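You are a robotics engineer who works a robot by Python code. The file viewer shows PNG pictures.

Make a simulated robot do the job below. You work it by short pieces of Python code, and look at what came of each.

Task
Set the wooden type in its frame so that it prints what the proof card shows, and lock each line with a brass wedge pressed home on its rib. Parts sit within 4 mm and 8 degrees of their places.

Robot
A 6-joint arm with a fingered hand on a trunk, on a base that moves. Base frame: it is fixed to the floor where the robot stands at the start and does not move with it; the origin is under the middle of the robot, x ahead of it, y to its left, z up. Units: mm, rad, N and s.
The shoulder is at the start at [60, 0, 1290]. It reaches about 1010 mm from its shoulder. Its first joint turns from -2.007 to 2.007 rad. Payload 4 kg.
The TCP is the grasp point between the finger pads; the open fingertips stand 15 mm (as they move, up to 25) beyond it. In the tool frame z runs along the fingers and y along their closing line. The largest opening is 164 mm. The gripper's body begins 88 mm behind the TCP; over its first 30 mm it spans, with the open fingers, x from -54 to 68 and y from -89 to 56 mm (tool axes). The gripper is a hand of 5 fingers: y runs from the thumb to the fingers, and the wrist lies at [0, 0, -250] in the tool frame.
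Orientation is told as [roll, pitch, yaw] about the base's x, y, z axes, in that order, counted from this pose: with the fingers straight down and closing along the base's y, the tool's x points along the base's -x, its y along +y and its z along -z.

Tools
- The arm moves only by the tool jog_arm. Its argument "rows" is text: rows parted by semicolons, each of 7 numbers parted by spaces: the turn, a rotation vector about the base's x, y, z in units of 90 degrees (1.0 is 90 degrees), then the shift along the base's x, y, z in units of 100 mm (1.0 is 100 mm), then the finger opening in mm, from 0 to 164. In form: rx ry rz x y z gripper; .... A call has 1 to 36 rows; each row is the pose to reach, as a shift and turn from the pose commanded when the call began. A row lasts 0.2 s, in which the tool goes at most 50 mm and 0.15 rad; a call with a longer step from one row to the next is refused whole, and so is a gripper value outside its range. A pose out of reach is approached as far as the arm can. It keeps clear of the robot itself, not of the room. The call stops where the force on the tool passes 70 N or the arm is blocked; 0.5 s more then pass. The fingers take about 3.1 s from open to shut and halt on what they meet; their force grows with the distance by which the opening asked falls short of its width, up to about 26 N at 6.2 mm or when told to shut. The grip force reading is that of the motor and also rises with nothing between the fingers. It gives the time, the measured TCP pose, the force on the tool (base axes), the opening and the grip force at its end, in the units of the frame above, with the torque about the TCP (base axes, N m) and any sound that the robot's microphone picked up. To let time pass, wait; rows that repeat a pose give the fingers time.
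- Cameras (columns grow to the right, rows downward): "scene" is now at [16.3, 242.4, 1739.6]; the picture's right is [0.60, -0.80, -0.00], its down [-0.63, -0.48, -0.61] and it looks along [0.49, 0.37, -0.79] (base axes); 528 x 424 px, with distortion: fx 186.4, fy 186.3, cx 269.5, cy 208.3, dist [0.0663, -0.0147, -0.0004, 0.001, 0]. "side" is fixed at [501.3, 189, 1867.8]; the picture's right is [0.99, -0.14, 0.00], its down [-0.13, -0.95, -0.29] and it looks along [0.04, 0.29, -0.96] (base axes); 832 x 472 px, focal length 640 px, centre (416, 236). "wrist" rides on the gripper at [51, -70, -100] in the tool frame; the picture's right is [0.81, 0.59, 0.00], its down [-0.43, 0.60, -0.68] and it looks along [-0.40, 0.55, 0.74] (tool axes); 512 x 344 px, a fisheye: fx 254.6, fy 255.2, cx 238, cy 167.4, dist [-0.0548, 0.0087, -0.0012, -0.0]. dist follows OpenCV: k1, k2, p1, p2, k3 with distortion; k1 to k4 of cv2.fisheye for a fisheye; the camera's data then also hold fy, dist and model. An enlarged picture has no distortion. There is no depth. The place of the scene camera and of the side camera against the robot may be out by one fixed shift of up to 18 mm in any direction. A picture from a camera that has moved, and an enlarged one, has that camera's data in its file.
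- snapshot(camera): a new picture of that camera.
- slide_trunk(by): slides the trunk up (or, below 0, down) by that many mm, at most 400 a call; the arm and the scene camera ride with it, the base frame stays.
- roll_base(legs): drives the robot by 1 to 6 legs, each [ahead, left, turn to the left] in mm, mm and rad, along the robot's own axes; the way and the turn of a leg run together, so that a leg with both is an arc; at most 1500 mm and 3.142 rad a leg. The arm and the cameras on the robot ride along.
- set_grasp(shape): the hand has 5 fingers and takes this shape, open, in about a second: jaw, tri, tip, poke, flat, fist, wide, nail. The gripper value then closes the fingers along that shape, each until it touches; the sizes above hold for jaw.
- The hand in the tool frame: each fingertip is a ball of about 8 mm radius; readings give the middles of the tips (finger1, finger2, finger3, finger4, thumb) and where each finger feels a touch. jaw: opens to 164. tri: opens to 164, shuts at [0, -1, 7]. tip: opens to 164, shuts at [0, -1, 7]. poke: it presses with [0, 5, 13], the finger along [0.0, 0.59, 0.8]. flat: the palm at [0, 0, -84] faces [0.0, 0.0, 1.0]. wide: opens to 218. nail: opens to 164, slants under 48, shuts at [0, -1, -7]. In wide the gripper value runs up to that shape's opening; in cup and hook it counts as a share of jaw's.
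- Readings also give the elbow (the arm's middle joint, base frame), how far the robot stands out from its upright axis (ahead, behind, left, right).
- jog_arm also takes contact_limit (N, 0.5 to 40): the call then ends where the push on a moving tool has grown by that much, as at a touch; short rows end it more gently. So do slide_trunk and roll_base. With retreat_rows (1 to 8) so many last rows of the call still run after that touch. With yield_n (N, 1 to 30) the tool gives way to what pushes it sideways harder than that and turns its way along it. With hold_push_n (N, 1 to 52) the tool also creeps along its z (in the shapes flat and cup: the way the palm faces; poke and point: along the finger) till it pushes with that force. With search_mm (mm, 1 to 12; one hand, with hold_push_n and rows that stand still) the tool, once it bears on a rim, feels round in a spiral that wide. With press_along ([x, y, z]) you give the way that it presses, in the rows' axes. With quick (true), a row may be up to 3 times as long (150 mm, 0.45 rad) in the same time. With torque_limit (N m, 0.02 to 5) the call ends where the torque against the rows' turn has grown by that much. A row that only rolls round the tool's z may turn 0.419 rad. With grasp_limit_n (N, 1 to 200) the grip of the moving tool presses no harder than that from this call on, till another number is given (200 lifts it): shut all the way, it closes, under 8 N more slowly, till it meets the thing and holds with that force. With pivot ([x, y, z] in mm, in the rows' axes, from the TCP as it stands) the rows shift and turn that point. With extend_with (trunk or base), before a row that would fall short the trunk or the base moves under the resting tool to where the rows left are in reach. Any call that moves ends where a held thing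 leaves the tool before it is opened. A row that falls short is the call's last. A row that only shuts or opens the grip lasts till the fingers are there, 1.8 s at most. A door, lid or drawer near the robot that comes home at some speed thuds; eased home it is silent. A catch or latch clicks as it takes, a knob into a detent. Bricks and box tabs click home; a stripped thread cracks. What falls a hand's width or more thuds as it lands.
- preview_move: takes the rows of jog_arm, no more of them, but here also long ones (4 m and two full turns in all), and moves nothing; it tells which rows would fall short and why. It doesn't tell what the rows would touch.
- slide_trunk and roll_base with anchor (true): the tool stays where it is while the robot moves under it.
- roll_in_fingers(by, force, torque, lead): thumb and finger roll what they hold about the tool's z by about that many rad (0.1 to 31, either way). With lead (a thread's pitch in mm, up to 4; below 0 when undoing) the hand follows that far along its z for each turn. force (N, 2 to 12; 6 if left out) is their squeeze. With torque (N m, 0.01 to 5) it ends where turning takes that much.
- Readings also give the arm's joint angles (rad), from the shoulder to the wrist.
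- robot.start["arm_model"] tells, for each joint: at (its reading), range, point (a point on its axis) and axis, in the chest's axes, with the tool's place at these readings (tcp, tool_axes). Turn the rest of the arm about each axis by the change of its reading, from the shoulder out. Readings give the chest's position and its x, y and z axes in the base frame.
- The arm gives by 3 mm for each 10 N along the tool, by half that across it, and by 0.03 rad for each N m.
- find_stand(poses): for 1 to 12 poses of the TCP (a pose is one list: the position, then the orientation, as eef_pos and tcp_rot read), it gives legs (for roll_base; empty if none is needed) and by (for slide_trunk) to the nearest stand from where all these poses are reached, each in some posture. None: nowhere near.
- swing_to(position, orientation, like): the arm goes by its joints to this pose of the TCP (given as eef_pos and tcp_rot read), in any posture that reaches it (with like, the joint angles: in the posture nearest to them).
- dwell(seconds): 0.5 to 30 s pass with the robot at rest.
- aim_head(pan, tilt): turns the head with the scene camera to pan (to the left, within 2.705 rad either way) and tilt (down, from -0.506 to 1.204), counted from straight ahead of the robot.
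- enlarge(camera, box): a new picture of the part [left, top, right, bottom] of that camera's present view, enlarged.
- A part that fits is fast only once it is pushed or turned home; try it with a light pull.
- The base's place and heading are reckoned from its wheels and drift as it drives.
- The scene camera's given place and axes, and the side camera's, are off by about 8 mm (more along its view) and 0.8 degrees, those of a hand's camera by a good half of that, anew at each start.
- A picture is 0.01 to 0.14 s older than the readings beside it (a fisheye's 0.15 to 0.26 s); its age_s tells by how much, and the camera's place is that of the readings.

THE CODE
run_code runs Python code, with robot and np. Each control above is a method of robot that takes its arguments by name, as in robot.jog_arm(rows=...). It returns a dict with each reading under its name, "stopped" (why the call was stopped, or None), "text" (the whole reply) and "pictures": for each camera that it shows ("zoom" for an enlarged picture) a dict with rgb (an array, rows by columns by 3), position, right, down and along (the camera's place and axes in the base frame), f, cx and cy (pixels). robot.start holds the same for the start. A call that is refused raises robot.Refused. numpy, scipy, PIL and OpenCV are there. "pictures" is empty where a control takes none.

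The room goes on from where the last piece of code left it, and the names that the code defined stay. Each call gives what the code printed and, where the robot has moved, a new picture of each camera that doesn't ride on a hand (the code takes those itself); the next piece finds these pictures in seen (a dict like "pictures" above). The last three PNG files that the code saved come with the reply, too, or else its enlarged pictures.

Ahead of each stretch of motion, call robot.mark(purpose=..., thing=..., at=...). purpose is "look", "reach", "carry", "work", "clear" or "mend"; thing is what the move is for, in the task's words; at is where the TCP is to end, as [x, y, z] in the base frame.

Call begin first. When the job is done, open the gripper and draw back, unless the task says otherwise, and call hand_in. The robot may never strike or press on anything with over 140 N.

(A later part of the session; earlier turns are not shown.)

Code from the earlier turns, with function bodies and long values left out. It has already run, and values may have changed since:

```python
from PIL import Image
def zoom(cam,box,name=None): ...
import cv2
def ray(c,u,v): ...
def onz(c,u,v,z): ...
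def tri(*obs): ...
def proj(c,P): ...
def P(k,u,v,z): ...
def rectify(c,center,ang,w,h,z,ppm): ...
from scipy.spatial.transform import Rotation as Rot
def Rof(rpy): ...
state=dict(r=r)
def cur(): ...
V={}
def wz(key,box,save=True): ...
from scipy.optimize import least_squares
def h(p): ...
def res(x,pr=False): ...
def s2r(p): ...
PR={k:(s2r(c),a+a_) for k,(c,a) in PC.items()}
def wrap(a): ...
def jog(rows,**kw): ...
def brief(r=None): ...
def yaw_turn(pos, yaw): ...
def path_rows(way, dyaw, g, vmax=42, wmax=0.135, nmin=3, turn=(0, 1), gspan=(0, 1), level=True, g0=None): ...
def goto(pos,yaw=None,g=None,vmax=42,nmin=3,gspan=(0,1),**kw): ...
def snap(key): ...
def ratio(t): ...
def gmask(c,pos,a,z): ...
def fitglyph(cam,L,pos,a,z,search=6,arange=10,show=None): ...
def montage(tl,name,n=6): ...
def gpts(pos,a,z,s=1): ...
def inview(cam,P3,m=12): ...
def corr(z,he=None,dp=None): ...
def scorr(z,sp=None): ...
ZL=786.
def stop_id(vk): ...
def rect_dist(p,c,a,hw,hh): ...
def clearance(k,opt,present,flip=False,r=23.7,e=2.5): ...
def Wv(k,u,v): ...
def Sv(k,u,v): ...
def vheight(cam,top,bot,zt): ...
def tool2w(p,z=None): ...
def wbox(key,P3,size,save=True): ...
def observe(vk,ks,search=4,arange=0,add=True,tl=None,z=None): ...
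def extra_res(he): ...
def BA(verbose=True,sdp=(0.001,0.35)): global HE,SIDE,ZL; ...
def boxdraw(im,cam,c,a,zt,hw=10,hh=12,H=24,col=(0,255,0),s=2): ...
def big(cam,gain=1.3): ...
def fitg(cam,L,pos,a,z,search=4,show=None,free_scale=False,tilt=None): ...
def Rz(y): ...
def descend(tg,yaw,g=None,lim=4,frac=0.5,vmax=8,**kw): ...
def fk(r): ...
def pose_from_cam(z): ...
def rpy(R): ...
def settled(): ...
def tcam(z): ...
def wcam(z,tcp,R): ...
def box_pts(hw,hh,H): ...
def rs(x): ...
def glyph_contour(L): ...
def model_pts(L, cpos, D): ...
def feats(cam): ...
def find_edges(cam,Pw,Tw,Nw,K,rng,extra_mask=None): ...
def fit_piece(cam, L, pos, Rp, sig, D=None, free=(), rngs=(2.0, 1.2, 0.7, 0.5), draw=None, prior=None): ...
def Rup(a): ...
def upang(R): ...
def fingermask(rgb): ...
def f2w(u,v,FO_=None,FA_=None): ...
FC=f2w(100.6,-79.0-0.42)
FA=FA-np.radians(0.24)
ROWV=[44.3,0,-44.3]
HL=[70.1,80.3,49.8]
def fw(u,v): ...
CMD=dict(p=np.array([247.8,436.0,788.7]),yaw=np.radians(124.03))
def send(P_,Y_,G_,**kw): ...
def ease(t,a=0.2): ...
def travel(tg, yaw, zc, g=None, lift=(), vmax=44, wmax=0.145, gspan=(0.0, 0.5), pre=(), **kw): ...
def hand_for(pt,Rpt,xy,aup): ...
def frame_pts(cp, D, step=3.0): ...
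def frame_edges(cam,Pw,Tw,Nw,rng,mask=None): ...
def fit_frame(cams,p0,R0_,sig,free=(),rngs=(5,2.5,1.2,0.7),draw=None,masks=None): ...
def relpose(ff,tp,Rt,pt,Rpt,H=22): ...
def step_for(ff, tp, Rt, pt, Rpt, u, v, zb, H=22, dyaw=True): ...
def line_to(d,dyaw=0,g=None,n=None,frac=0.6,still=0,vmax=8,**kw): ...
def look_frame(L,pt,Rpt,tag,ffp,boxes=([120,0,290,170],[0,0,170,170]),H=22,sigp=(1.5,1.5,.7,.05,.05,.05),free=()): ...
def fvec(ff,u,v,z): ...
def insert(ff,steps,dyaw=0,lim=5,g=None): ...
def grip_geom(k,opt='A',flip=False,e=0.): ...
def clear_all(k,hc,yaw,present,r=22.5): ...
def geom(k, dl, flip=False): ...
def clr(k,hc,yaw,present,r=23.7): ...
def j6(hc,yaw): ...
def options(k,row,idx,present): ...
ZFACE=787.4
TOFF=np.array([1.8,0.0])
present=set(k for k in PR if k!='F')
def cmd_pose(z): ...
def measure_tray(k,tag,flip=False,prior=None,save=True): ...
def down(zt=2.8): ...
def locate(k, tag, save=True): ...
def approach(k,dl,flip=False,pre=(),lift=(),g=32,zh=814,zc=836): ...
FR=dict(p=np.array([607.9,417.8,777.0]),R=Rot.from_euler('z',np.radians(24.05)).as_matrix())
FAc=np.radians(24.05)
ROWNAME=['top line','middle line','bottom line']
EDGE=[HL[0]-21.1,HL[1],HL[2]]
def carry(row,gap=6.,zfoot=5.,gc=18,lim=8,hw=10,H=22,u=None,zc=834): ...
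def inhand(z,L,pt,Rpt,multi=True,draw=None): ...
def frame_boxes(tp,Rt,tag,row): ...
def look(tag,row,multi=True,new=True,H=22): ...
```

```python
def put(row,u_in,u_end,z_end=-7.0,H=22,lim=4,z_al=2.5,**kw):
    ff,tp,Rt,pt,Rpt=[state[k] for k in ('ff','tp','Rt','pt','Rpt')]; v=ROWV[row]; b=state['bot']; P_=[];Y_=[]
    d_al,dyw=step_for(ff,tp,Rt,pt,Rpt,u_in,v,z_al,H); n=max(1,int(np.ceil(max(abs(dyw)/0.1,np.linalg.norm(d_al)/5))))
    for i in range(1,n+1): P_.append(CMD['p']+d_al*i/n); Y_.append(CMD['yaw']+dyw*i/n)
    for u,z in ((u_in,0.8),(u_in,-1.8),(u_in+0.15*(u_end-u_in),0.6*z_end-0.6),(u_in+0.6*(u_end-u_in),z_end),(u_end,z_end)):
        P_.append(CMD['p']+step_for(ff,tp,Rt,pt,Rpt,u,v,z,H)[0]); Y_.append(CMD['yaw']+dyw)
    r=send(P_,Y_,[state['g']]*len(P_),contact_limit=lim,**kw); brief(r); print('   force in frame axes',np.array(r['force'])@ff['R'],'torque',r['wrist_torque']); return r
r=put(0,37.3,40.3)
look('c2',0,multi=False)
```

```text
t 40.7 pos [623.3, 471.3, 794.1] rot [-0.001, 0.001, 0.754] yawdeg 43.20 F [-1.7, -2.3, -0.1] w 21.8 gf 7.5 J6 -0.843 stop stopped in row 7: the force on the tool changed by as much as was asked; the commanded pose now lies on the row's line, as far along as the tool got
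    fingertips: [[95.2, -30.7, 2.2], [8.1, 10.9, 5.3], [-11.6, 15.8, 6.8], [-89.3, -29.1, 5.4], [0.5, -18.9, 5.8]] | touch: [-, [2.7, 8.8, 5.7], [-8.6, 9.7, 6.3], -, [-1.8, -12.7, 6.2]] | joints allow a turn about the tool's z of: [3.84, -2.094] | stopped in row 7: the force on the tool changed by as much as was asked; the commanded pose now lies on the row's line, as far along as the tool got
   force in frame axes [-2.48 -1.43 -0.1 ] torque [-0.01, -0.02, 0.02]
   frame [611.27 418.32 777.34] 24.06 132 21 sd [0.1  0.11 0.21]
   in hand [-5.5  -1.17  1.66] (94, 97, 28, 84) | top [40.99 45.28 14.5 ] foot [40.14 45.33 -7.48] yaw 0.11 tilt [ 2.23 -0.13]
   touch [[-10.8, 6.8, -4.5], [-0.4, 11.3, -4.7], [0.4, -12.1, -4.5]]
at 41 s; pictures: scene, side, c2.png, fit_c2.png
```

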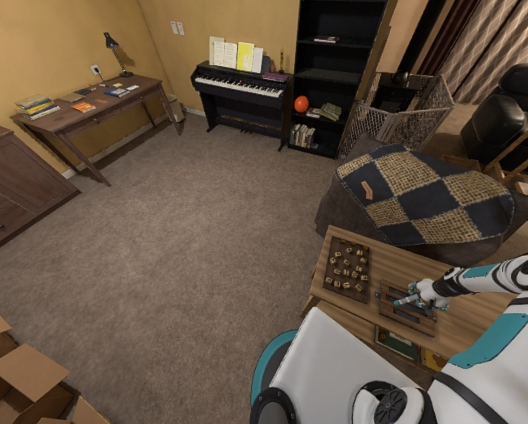

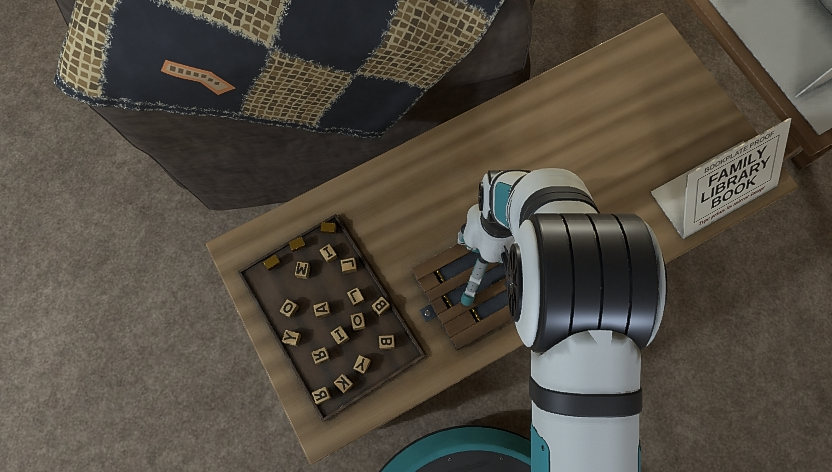

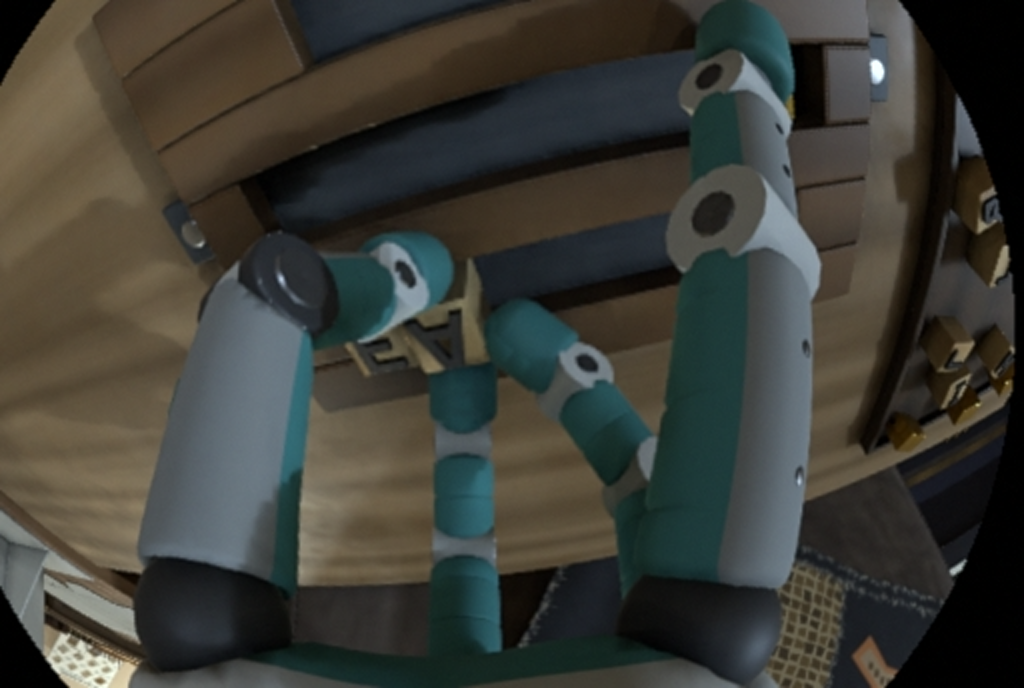

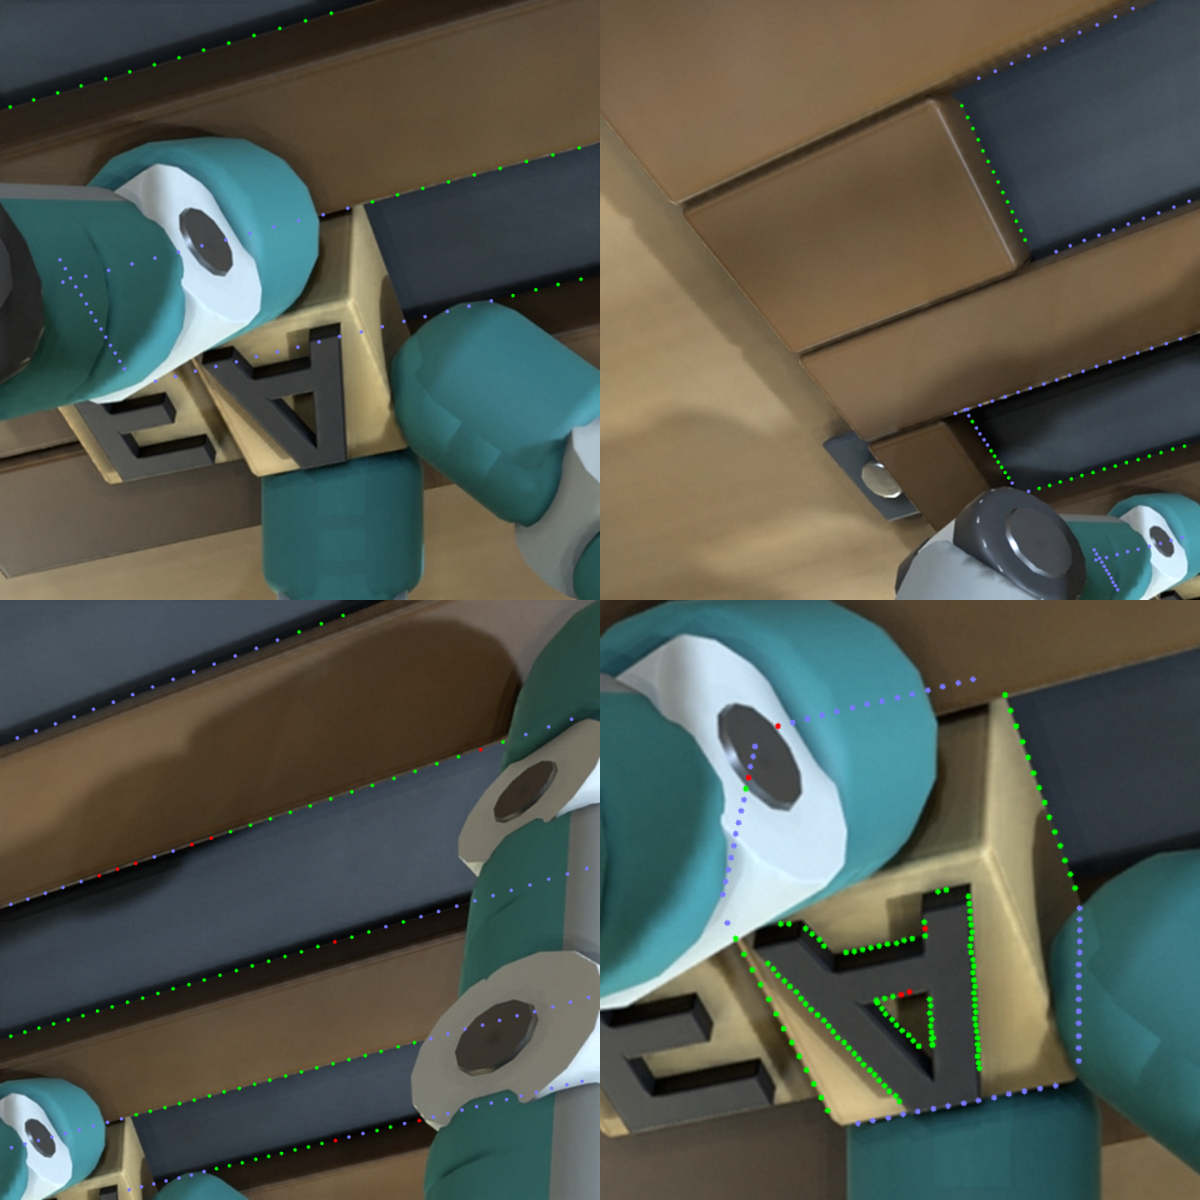

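```python
CMD['p']=CMD['p']-fvec(FR,0.4,0,0)
robot.mark(purpose='clear',thing='type A',at=(CMD['p']+[0,0,35]).tolist())
p=CMD['p'].copy(); y=CMD['yaw']
r=send([p,p],[y,y],[23,23],grasp_limit_n=3); brief(r)
```

```text
t 41.6 pos [623.6, 471.5, 794.1] rot [-0.001, -0.001, 0.754] yawdeg 43.20 F [-1.2, -1.1, 3.0] w 22.8 gf 0.1 J6 -0.841 stop None
    mean force: [-1.64, -1.23, 2.15] | fingertips: [[95.2, -30.7, 2.2], [8.7, 14.1, 4.8], [-11.6, 16.2, 5.7], [-89.9, -29.4, 4.0], [0.2, -19.3, 5.8]] | touch: [-, [3.2, 9.9, 5.4], [-10.4, 11.7, 9.6], -, [-1.0, -17.7, 11.4]] | joints allow a turn about the tool's z of: [3.84, -2.094]
at 42 s; pictures: scene, side
```

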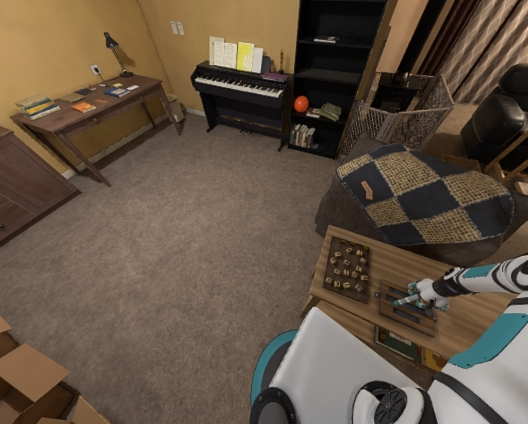

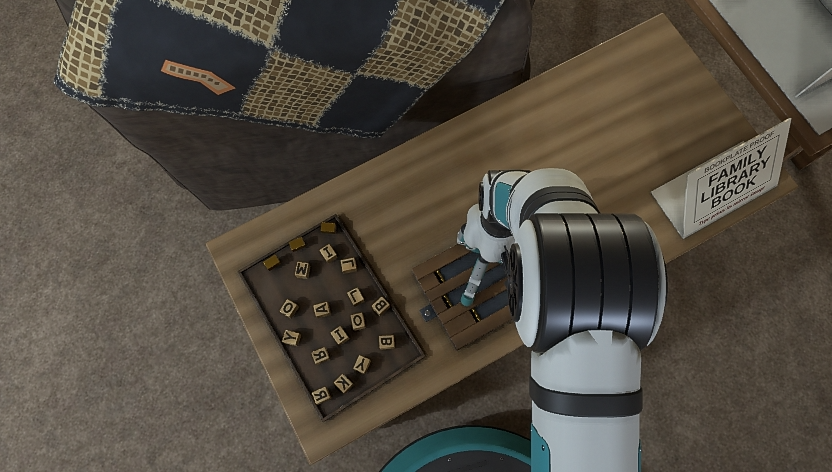

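```python
SQ=dict(pt=np.array([-5.9,-1.2,1.8]),dl=20.)
def geom(k,dl,flip=False):
    c,a=PR[k]; a=a+(np.pi if flip else 0); ex=np.array([np.sin(a),-np.cos(a)]); ey=np.array([np.cos(a),np.sin(a)])
    B=dl>90; d=np.radians(180-dl if B else dl); a3=np.radians(54)+d; at=np.radians(-90)+d
    r=37.2/(np.sin(a3)-np.sin(at)); oy=r*(np.sin(a3)+np.sin(at))/2; e=np.interp(np.degrees(d),[4,18],[4.8,5.6])
    return c-e*ex-(-oy if B else oy)*ey,a-np.pi/2+np.radians(dl)
def show_opts(k,dls=(6,10,14,18,22,26,154,158,162,166,170),flips=(False,)):
    for fl in flips:
        for dl in dls:
            hc,yaw=geom(k,dl,fl); c=clr(k,hc,yaw,present); print(k,fl,dl,'J6',round(np.degrees(j6(hc,yaw))),'pinch',min(c[:3]),'idle',c[3:])
show_opts('M',(6,10,14,18,22,26))
FR['p']=np.array([610.6,418.8,777.0]); TOFF=np.array([1.2,0.4]); ZFACE=786.6
def release_rows(g=32): return dict(pre=[(CMD['p'].copy(),g)],lift=(7,20,32))
```

```text
M False 6 J6 -145 pinch (10.8, 'W2') idle [(22.8, 'W1'), (4.7, 'L1')]
M False 10 J6 -149 pinch (9.8, 'W2') idle [(20.4, 'W1'), (7.0, 'L1')]
M False 14 J6 -153 pinch (8.9, 'W2') idle [(18.9, 'W1'), (11.6, 'L1')]
M False 18 J6 -157 pinch (8.1, 'W2') idle [(18.6, 'W1'), (17.2, 'L1')]
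M False 22 J6 -161 pinch (7.3, 'W2') idle [(19.6, 'W1'), (23.2, 'L1')]
M False 26 J6 -165 pinch (6.6, 'W2') idle [(21.6, 'W1'), (27.2, 'W3')]
at 42 s; pictures: none, as the robot has not moved
```

```python
def approach(k,dl,flip=False,release=True,g=32,zh=812,zc=834):
    hc,yaw=geom(k,dl,flip); hc=hc+TOFF
    if release:
        robot.mark(purpose='clear',thing=state.get('held','type'),at=(CMD['p']+[0,0,20]).tolist())
    kw=release_rows(g) if release else {}
    robot.mark(purpose='reach',thing=('type '+k[0]) if k[0]!='W' else 'brass wedge',at=[*hc,789.4])
    brief(travel([*hc,zh],yaw,zc,g=g,**kw))
    state['pick']=(k,dl,flip); state['f']=locate(k,'h'+k)
    return np.linalg.norm(state['f']['p']-[*(PR[k][0]+TOFF),ZFACE])
def side_frame(name='sf.png',show=True):
    z=zoom('side',[420,225,559,304]); cam=scorr(z); im=rectify(cam,f2w(0,0,FCs,FAs),FAs,210,150,ZL,6); im=np.clip(im*1.6,0,255).astype(np.uint8)
    if show: Image.fromarray(im).save(name)
    return cam
FCs,FAs=FC.copy(),FA
e=approach('M',18); side_frame()
if e<3: down()
```

```text
rows 24 turn 141 J6 -2.74
t 47.6 pos [301.7, 461.6, 812.6] rot [-0.001, 0.004, -3.063] yawdeg -175.50 F [0.0, -0.4, -0.2] w 31.5 gf 0.0 J6 -2.737 stop None
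    fingertips: [[113.1, -37.3, -11.5], [13.6, 18.9, 7.0], [-14.0, 19.0, 6.6], [-111.2, -37.2, -10.6], [0.6, -24.0, 6.1]] | joints allow a turn about the tool's z of: [5.76, -0.175]
     M [-1.53 -0.57 -0.69] da 0.0 0.01
     I1 [ 1.38  0.67 -0.91] da -0.1 0.98
     O1 [ 1.36  1.21 -1.03] da -0.2 0.30
     L1 [ 1.13  1.03 -0.5 ] da -0.2 0.83
     A2 [ 0.28  2.31 -1.5 ] da -1.2 0.33
     Y1 [ 1.25  1.12 -0.99] da 0.2 0.75
   offset [ 1.28  0.73 -1.03]
t 49.2 pos [301.7, 463.2, 791.3] rot [0.001, 0.004, -3.063] yawdeg -175.50 F [-0.1, -0.5, -0.7] w 31.5 gf 0.1 J6 -2.737 stop None
    fingertips: [[113.1, -37.3, -11.5], [13.6, 18.9, 7.0], [-14.0, 19.0, 6.6], [-111.2, -37.2, -10.6], [0.6, -24.0, 6.1]] | joints allow a turn about the tool's z of: [5.76, -0.175]
   M at [296.99 466.17 786.76] d [-1.03  0.88] da 0.2 (8, 117, 4, 84)
   in tool [-6.29 -2.68  1.6 ]
at 49 s; pictures: scene, side, sf.png, gM.png, fit_gM.png
```

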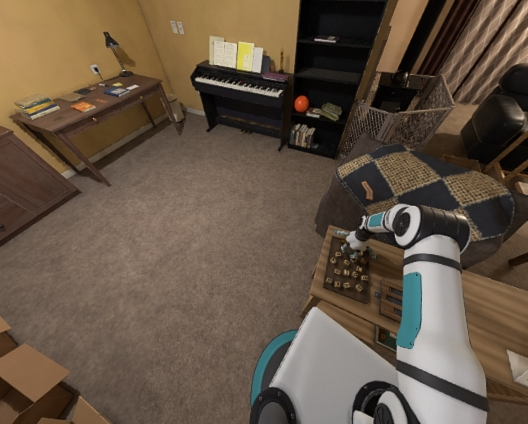

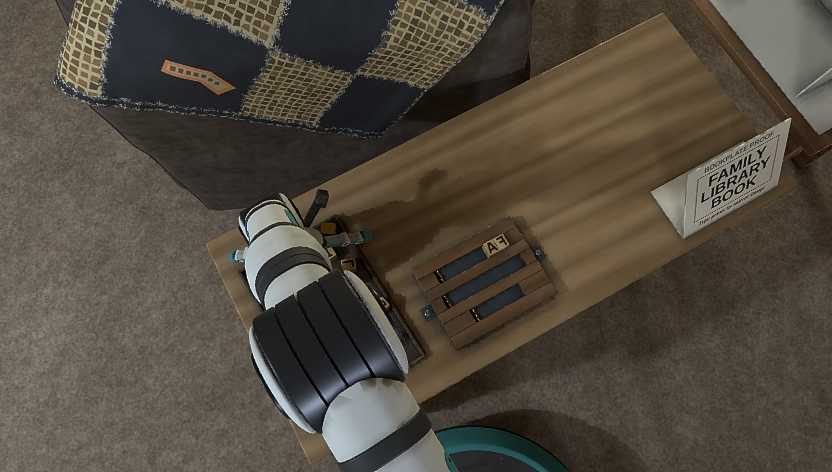

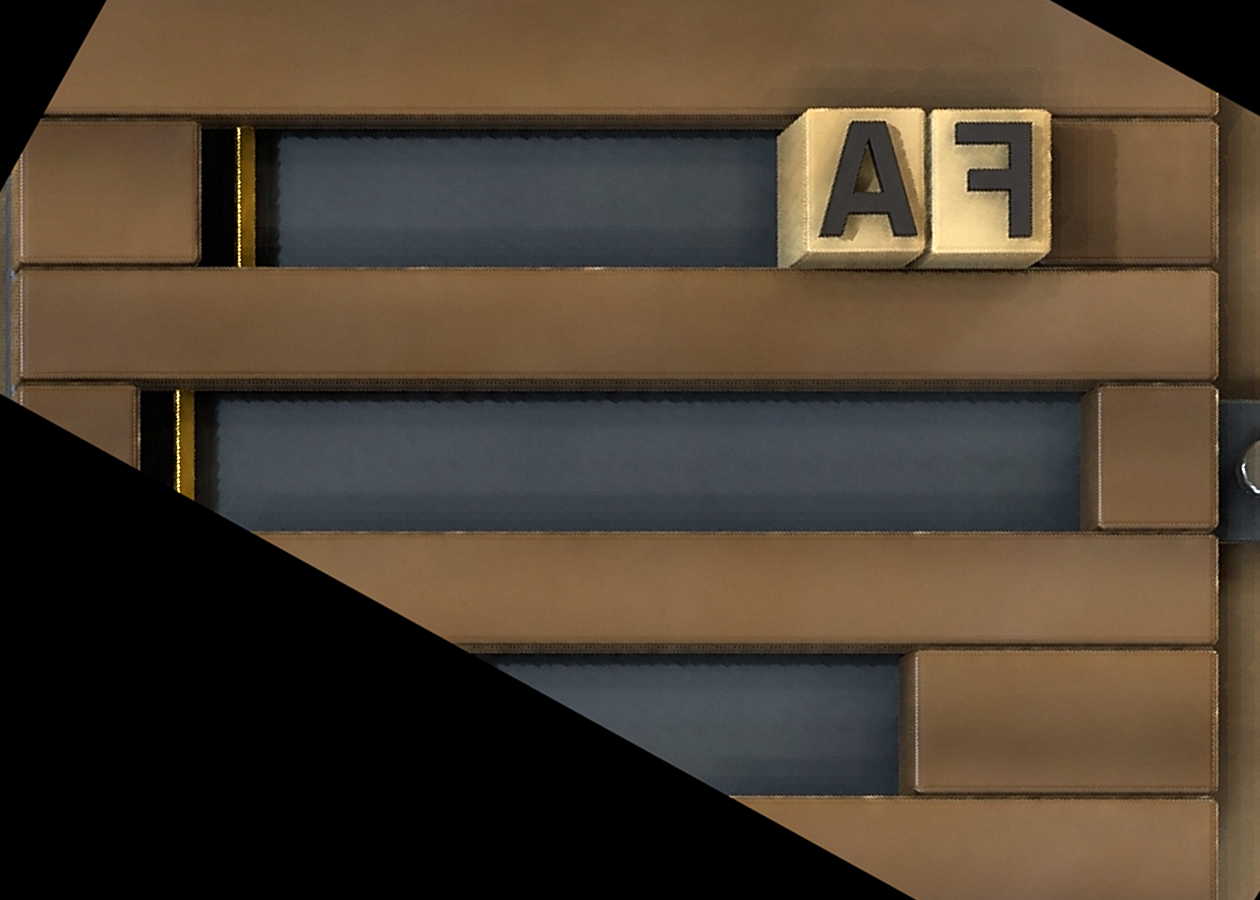

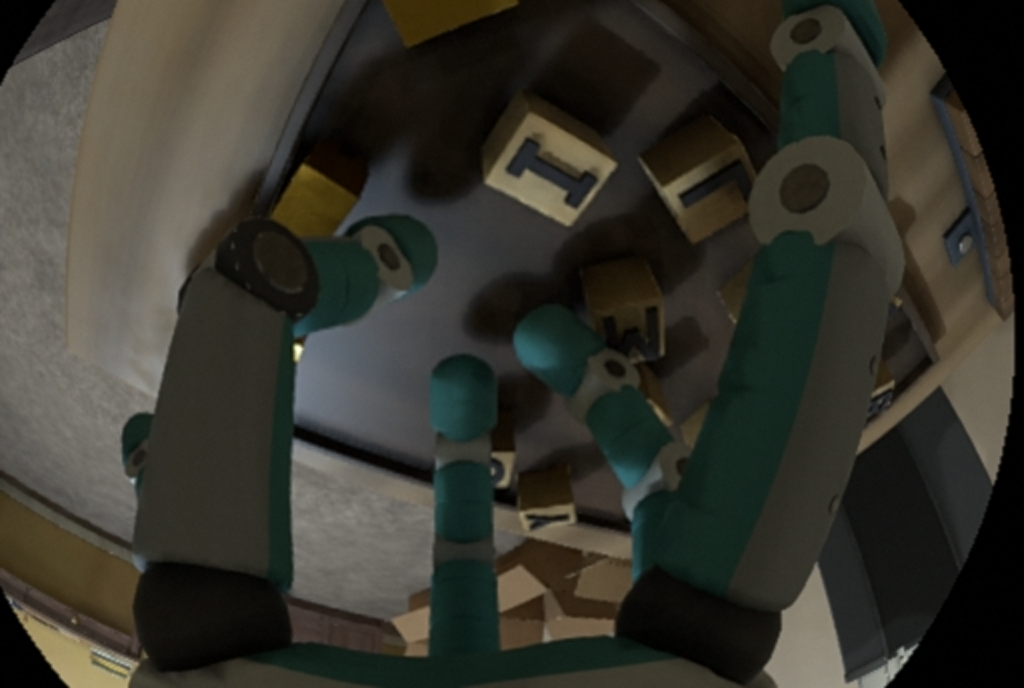

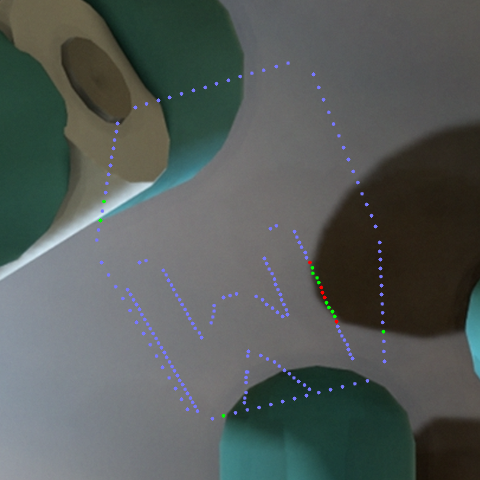

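```python
import os,glob
print(sorted(os.listdir('.')))
tp,Rt=cmd_pose(V['gM']); c0=wcam(V['gM'],tp,Rt)
print('piece seen at',onz(c0,*h((632,335)),788),{k:PR[k][0] for k in ('A1','A2','M','O1','I1','L1')})
wz('m1',[260,110,370,220]);
Image.fromarray(big(V['hM'])).save('m2.png')
```

```text
['.link', '.mark', '.new', '.shown', 'a.png', 'b.png', 'bk.png', 'c1.png', 'c1p.png', 'c2.png', 'fit_c1.png', 'fit_c2.png', 'fit_gA1.png', 'fit_gM.png', 'fit_hA1.png', 'fit_hM.png', 'fits.png', 'frame.png', 'gA1.png', 'gM.png', 'hA1.png', 'hM.png', 'now.json', 'ov_v2o.png', 'ov_v2p.png', 'pics', 'printed.txt', 'sc.png', 'sf.png', 'tiles.png', 'tips.png', 'tpl.png', 'v0f.png', 'v0t.png', 'v1.png', 'v1a.png', 'v1b.png', 'v1c.png', 'v1d.png', 'v2.png', 'v2f.png', 'v2p.png', 'v2t.png', 'v3.png', 'v3m.png', 'v3o.png', 'v3p.png', 'v4.png', 'v4p.png', 'v5.png', 'v5p.png', 'v5w.png', 'v6.png', 'v7.png', 'v8.png', 'v8p.png', 'w.png', 'w0.png', 'za.png', 'zb.png', 'zc.png', 'zd.png', 'ze.png', 'zs.png']
piece seen at [343.13 440.05 788.  ] {'A1': array([340.99, 438.69]), 'A2': array([327.87, 388.53]), 'M': array([295.54, 464.16]), 'O1': array([270.24, 397.51]), 'I1': array([342.2, 490.6]), 'L1': array([376.81, 466.12])}
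at 49 s; pictures: m1.png, m2.png
```

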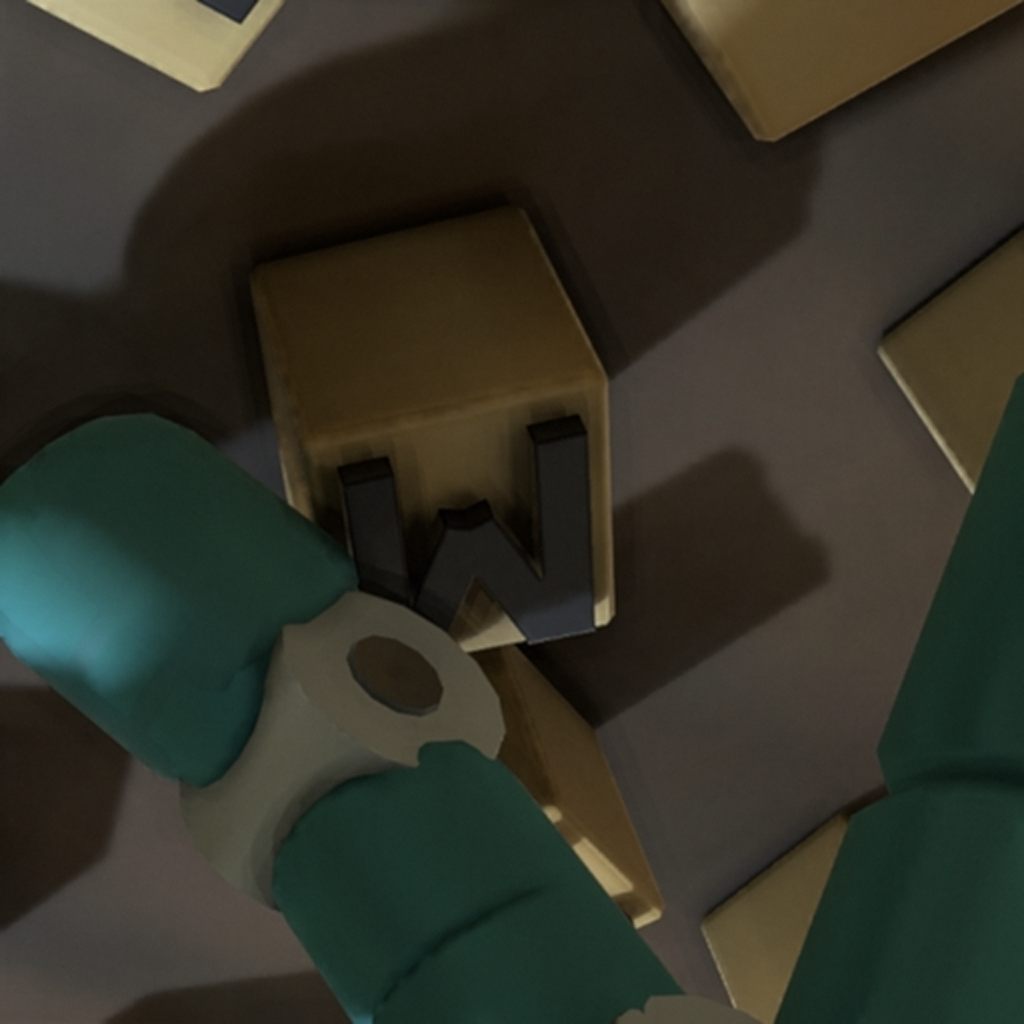

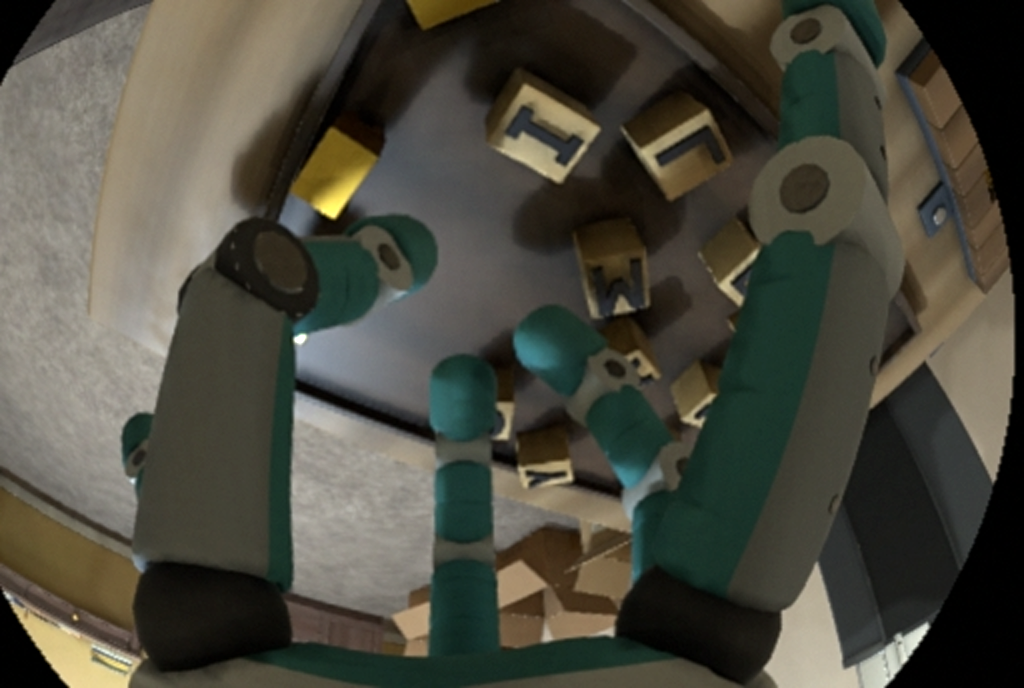

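```python
cam=wcam(V['m1'],tp,Rt); best=None
for a in np.radians(np.arange(-140,-90,8)):
    g=fitg(cam,'M',[343,440],a,788.5,search=4)
    if best is None or g[3]>best[3]: best=g
print(best)
tl=[]; f=fit_piece(cam,'M',[*best[0],786.7],Rup(best[1]),[4,4,.8,.004,.004,.1],draw=tl); print(f['p'],np.degrees(upang(f['R'])),f['inl'])
off=np.array([297.4-295.54+0.6,465.3-464.16])
Mnew=(f['p'][:2].copy(),upang(f['R'])); PR['M']=(Mnew[0]-TOFF-[1.28,0.73],Mnew[1]); print(PR['M'],PR['A1'])
show_opts('M',(6,10,14,18,22,26,154,162,170))
# overlay the map on the hover picture to see whether anything else moved
z=V['hM']; c0=wcam(z,*pose_from_cam(z)); im=big(z,1.6)
for k in present: boxdraw(im,c0,PR[k][0]+TOFF+[1.3,.7],PR[k][1],786.3,hw=8 if k[0]=='W' else 10,H=22)
Image.fromarray(im).save('ov.png'); montage(tl,'fits.png',1)
```

```text
(array([342.9 , 437.84]), np.float64(-1.8345206634965543), 1.015, np.float64(0.7325991861899773), np.float64(0.9743427970557308))
[342.69 435.88 785.02] -105.93202678881015 (84, 122, 62, 84)
(array([340.21, 434.75]), np.float64(-1.848862650775573)) (array([340.99, 438.69]), np.float64(-2.1377874543081954))
M False 6 J6 -145 pinch (6.9, 'A2') idle [(-15.2, 'W1'), (36.0, 'B1')]
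M False 10 J6 -149 pinch (5.7, 'A2') idle [(-14.2, 'W1'), (42.7, 'B1')]
M False 14 J6 -153 pinch (4.5, 'A2') idle [(-9.2, 'W1'), (44.9, 'L1')]
M False 18 J6 -157 pinch (2.4, 'L2') idle [(-3.6, 'W1'), (43.8, 'L1')]
M False 22 J6 -161 pinch (0.5, 'L2') idle [(3.3, 'W1'), (42.2, 'L1')]
M False 26 J6 -165 pinch (-1.0, 'L2') idle [(10.4, 'W1'), (40.0, 'L1')]
M False 154 J6 67 pinch (5.4, 'A2') idle [(2.3, 'O2'), (-14.5, 'W1')]
M False 162 J6 59 pinch (3.3, 'A2') idle [(-2.9, 'B2'), (-3.6, 'W1')]
M False 170 J6 51 pinch (0.1, 'L1') idle [(3.7, 'B1'), (10.2, 'W1')]
at 49 s; pictures: ov.png, fits.png
```

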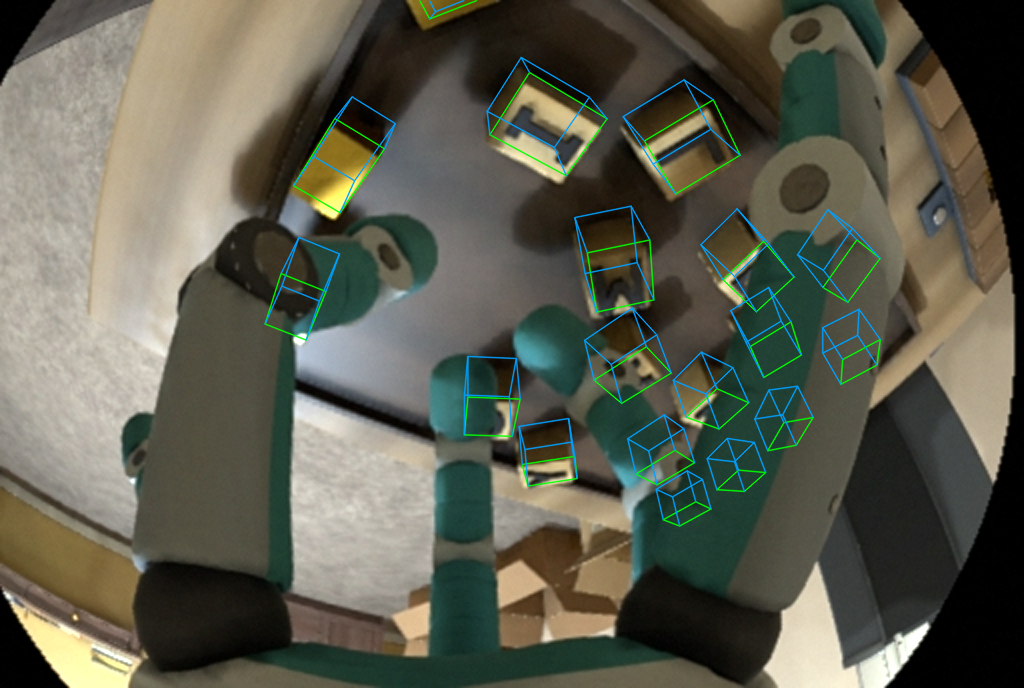

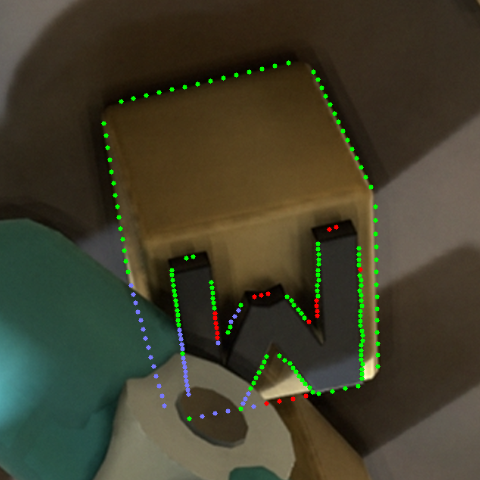

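```python
PR['M']=(np.array([342.8,436.8])-TOFF-[1.0,0.6],np.radians(-105.7))
_locate=locate
def locate(k,tag):
    import io,contextlib
    buf=io.StringIO()
    with contextlib.redirect_stdout(buf): f=_locate(k,tag)
    s=buf.getvalue(); print(s,end=''); f['seen']=' own ' in s
    return f
hc,yaw=geom('M',21); hc=hc+TOFF
robot.mark(purpose='mend',thing='type M, found at a new place',at=[*hc,789.4])
brief(travel([*hc,812],yaw,815,lift=(7,19),vmax=25))
state['pick']=('M',21,False); state['f']=locate('M','hM')
if state['f']['seen']: down()
```

```text
rows 6 turn 1 J6 -2.8
t 50.7 pos [346.9, 435.0, 811.7] rot [-0.002, 0.003, -3.053] yawdeg -174.92 F [-0.1, 0.4, -0.4] w 31.5 gf 0.2 J6 -2.793 stop None
    fingertips: [[113.1, -37.3, -11.5], [13.6, 18.9, 7.0], [-14.0, 19.0, 6.6], [-111.2, -37.2, -10.6], [0.6, -24.0, 6.1]] | joints allow a turn about the tool's z of: [5.76, -0.175]
     M [ 0.93 -1.61 -0.9 ] da 0.0 0.23
     L1 [-0.58 -2.94 -1.7 ] da -0.1 0.45
     A2 [ 3.37  0.38 -2.06] da -0.4 0.32
     L2 [ 3.77 -1.85 -2.03] da 0.0 0.85
     I1 [ 3.26 -0.95 -2.38] da -0.3 0.50
     O2 [ 3.5  -1.24 -1.72] da -0.0 0.82
   offset [ 3.53 -1.41 -1.62]
at 51 s; pictures: scene, side, hM.png, fit_hM.png
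```

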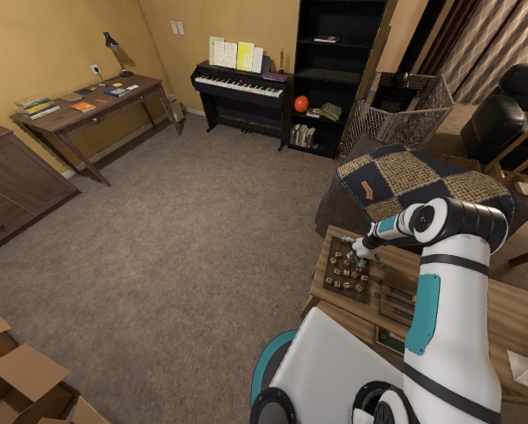

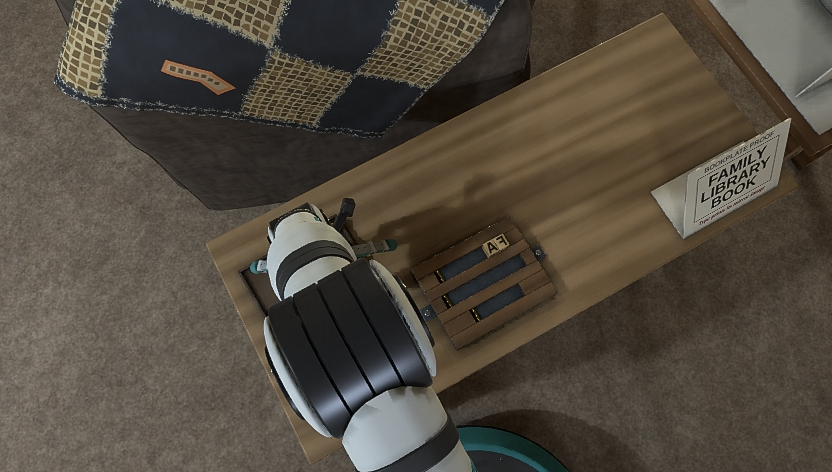

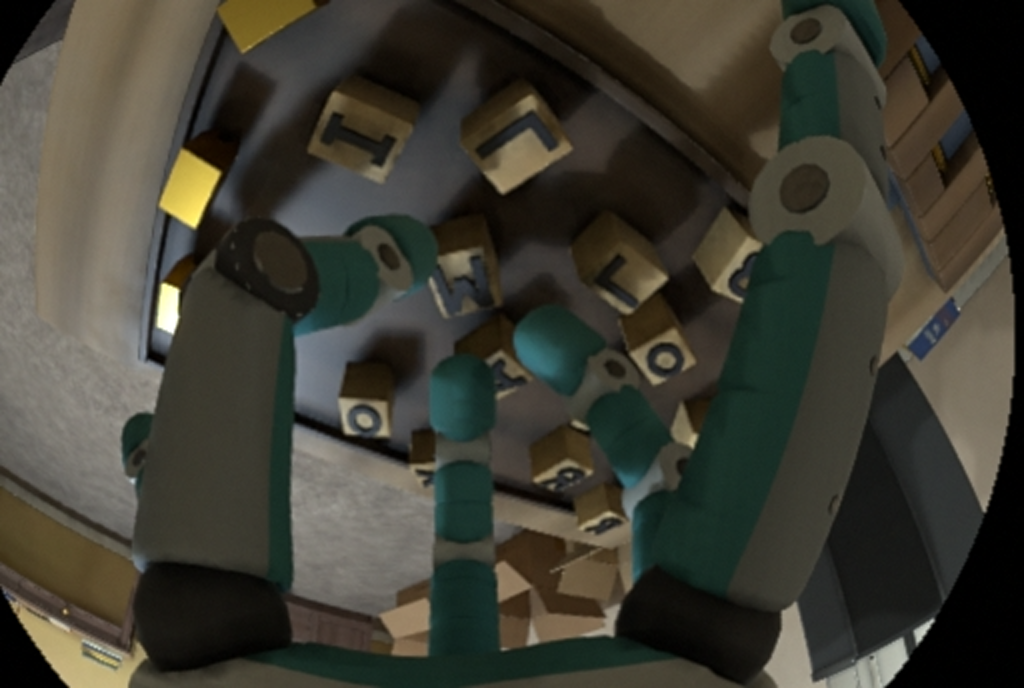

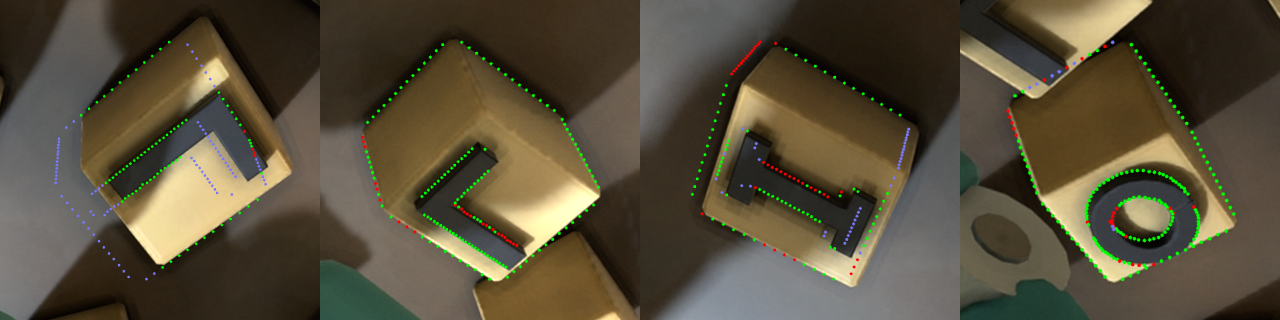

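```python
print(CMD); settled()
state['f']=locate('M','hM')
```

```text
{'p': array([347.28, 434.99, 812.  ]), 'yaw': np.float64(3.2340951039454926)}
   settled [345.86 432.87 813.61] [   0.9     3.07 -175.17]
     M [ 0.54 -2.75 -1.35] da -0.0 0.19
     L1 [-0.34 -2.89 -1.59] da -0.1 0.47
     A2 [ 3.37  0.36 -2.08] da -0.4 0.33
     L2 [ 3.77 -1.83 -2.01] da 0.0 0.84
     I1 [ 3.29 -0.93 -2.28] da -0.2 0.48
     O2 [ 3.49 -1.2  -1.69] da -0.0 0.82
   offset [ 3.51 -1.42 -1.62]
at 51 s; pictures: hM.png, fit_hM.png
```

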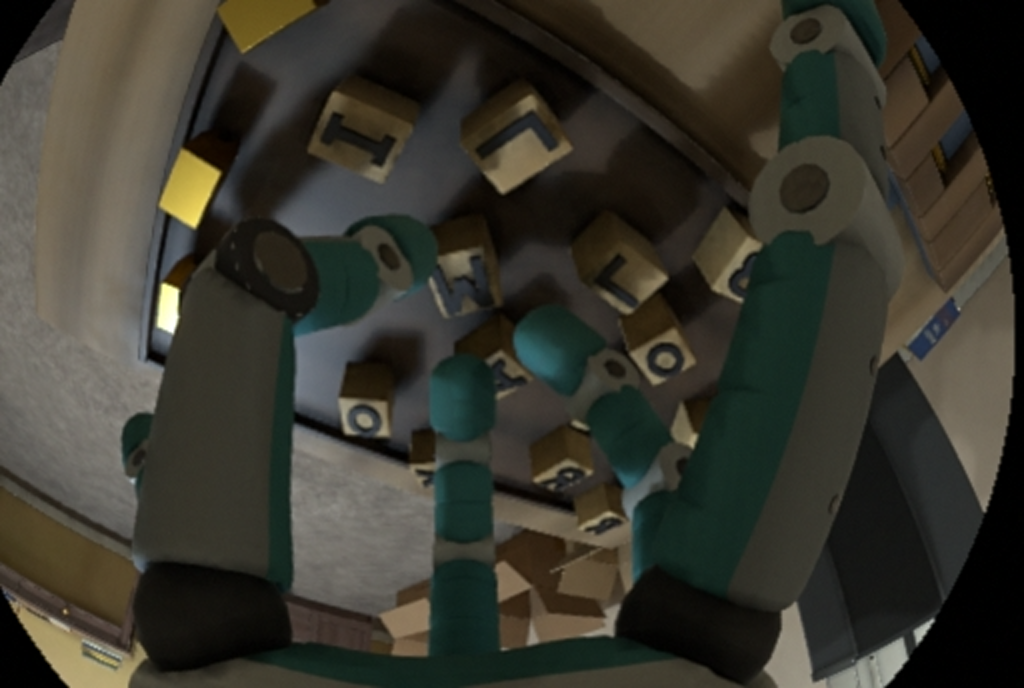

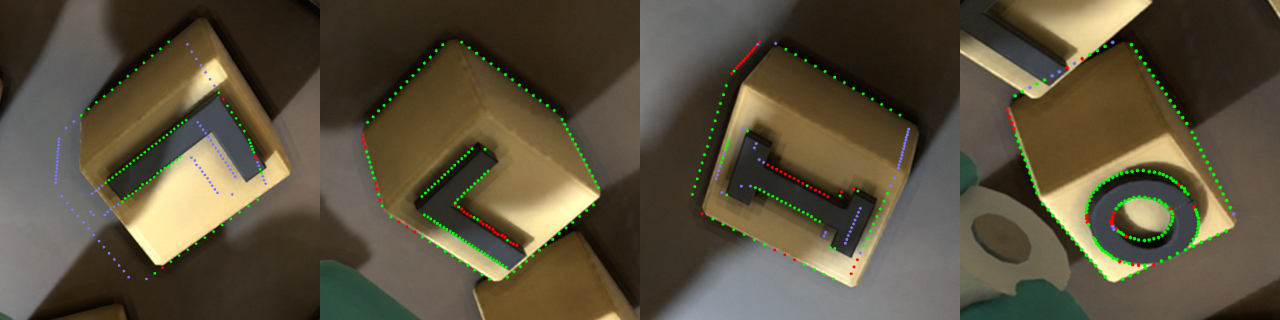

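```python
state['r']=robot.dwell(seconds=0.5); brief()
def _locate(k,tag,save=True):
    snap(tag); state['snap']=tag; tp,Rt=cmd_pose(V[tag]); c0=wcam(V[tag],tp,Rt); rays=[]; tl=[]
    cand=sorted([j for j in present if j[0]!='W' or j==k],key=lambda j:np.linalg.norm(PR[j][0]-PR[k][0]))[:7]; fk_=None
    for j in cand:
        c,a=PR[j][0]+TOFF,PR[j][1]; uv=proj(c0,[*c,ZFACE-8])[0]
        if not(40<uv[0]<470 and 25<uv[1]<300): continue
        if j!=k and (uv[0]>345 or (uv[0]<185 and uv[1]>105)): continue
        x0,y0=np.clip(uv[0]-50,0,412),np.clip(uv[1]-50,0,244); z=wz(tag+j,[x0,y0,x0+100,y0+100],False); cam=wcam(z,tp,Rt); best=None
        starts=[c]+[c+o for o in np.array([(2,0),(-2,0),(0,2),(0,-2)])]
        if j[0]!='W': starts=[fitg(cam,j[0],c,a,ZFACE+1.0,search=5)[0]]+starts
        for c_ in starts:
            t2=[]; f=fit_piece(cam,j[0],[*c_,ZFACE-0.3],Rup(a),[4,4,0.8,.003,.003,.015],draw=t2); s=f['inl'][0]+f['inl'][2]
            if best is None or s>best[0]: best=(s,f,t2[0])
            if s>0.75*(f['inl'][1]+f['inl'][3]): break
        f=best[1]; frac=best[0]/(f['inl'][1]+f['inl'][3]); print('    ',j,f['p']-[*c,ZFACE],'da %.1f'%np.degrees(wrap(upang(f['R'])-a)),'%.2f'%frac)
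        if frac>(0.4 if j==k else 0.55): rays.append((j,f['p'],frac)); tl.append(best[2])
        if j==k: fk_=f
        del V[tag+j]
    o_=c0['position']
    def rs(x):
        out=[[(x[2]+0.3)/1.0],x[:2]/5]
        for j,p,fr in rays:
            q=np.array([*(PR[j][0]+TOFF),ZFACE])+x; d=(p-o_)/np.linalg.norm(p-o_); e=q-p; al=e@d
            out+=[(e-al*d)/0.25*fr,[al/1.2*fr]]
        return np.concatenate(out)
    o=least_squares(rs,[0,0,0],loss='soft_l1'); p=np.array([*(PR[k][0]+TOFF),ZFACE])+o.x
    own=[r for r in rays if r[0]==k]
    if own:
        d=own[0][1]-o_; q=o_+d*(p[2]-o_[2])/d[2]; print('   map',p,'own',q); 
        p=(p+q)/2 if np.linalg.norm(p-q)<1.0 else q
    if tl: montage([cv2.resize(t,(320,320)) for t in tl[:4]],'fit_'+tag+'.png',min(4,len(tl)))
    print('   offset',o.x); a=PR[k][1] if not own else PR[k][1]+0.5*wrap(upang(fk_['R'])-PR[k][1])
    return dict(p=p,R=Rup(a))
settled(); state['f']=locate('M','hM')
```

```text
t 51.2 pos [346.6, 435.1, 811.6] rot [0.0, 0.003, -3.053] yawdeg -174.92 F [0.0, 0.2, -0.2] w 31.5 gf 0.0 J6 -2.791 stop None
    mean force: [-0.5, -0.23, 0.33] | fingertips: [[113.1, -37.3, -11.5], [13.6, 18.9, 7.0], [-14.0, 19.0, 6.6], [-111.2, -37.2, -10.6], [0.6, -24.0, 6.1]]
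   settled [345.61 432.97 813.52] [   1.9     4.25 -175.15]
     M [ 0.08 -1.48 -1.48] da 0.5 0.72
     L1 [ 0.37  0.06 -1.39] da 0.0 0.96
     A2 [-0.58  2.57 -1.47] da -0.6 0.32
     L2 [ 0.35  0.52 -1.31] da 0.1 0.89
     I1 [ 0.67  0.32 -1.11] da -0.5 0.85
     O2 [ 0.11  0.3  -1.62] da -0.2 0.80
   map [342.13 436.3  785.06] own [341.85 434.68 785.06]
   offset [ 0.33  0.1  -1.54]
at 51 s; pictures: scene, side, hM.png, fit_hM.png
```

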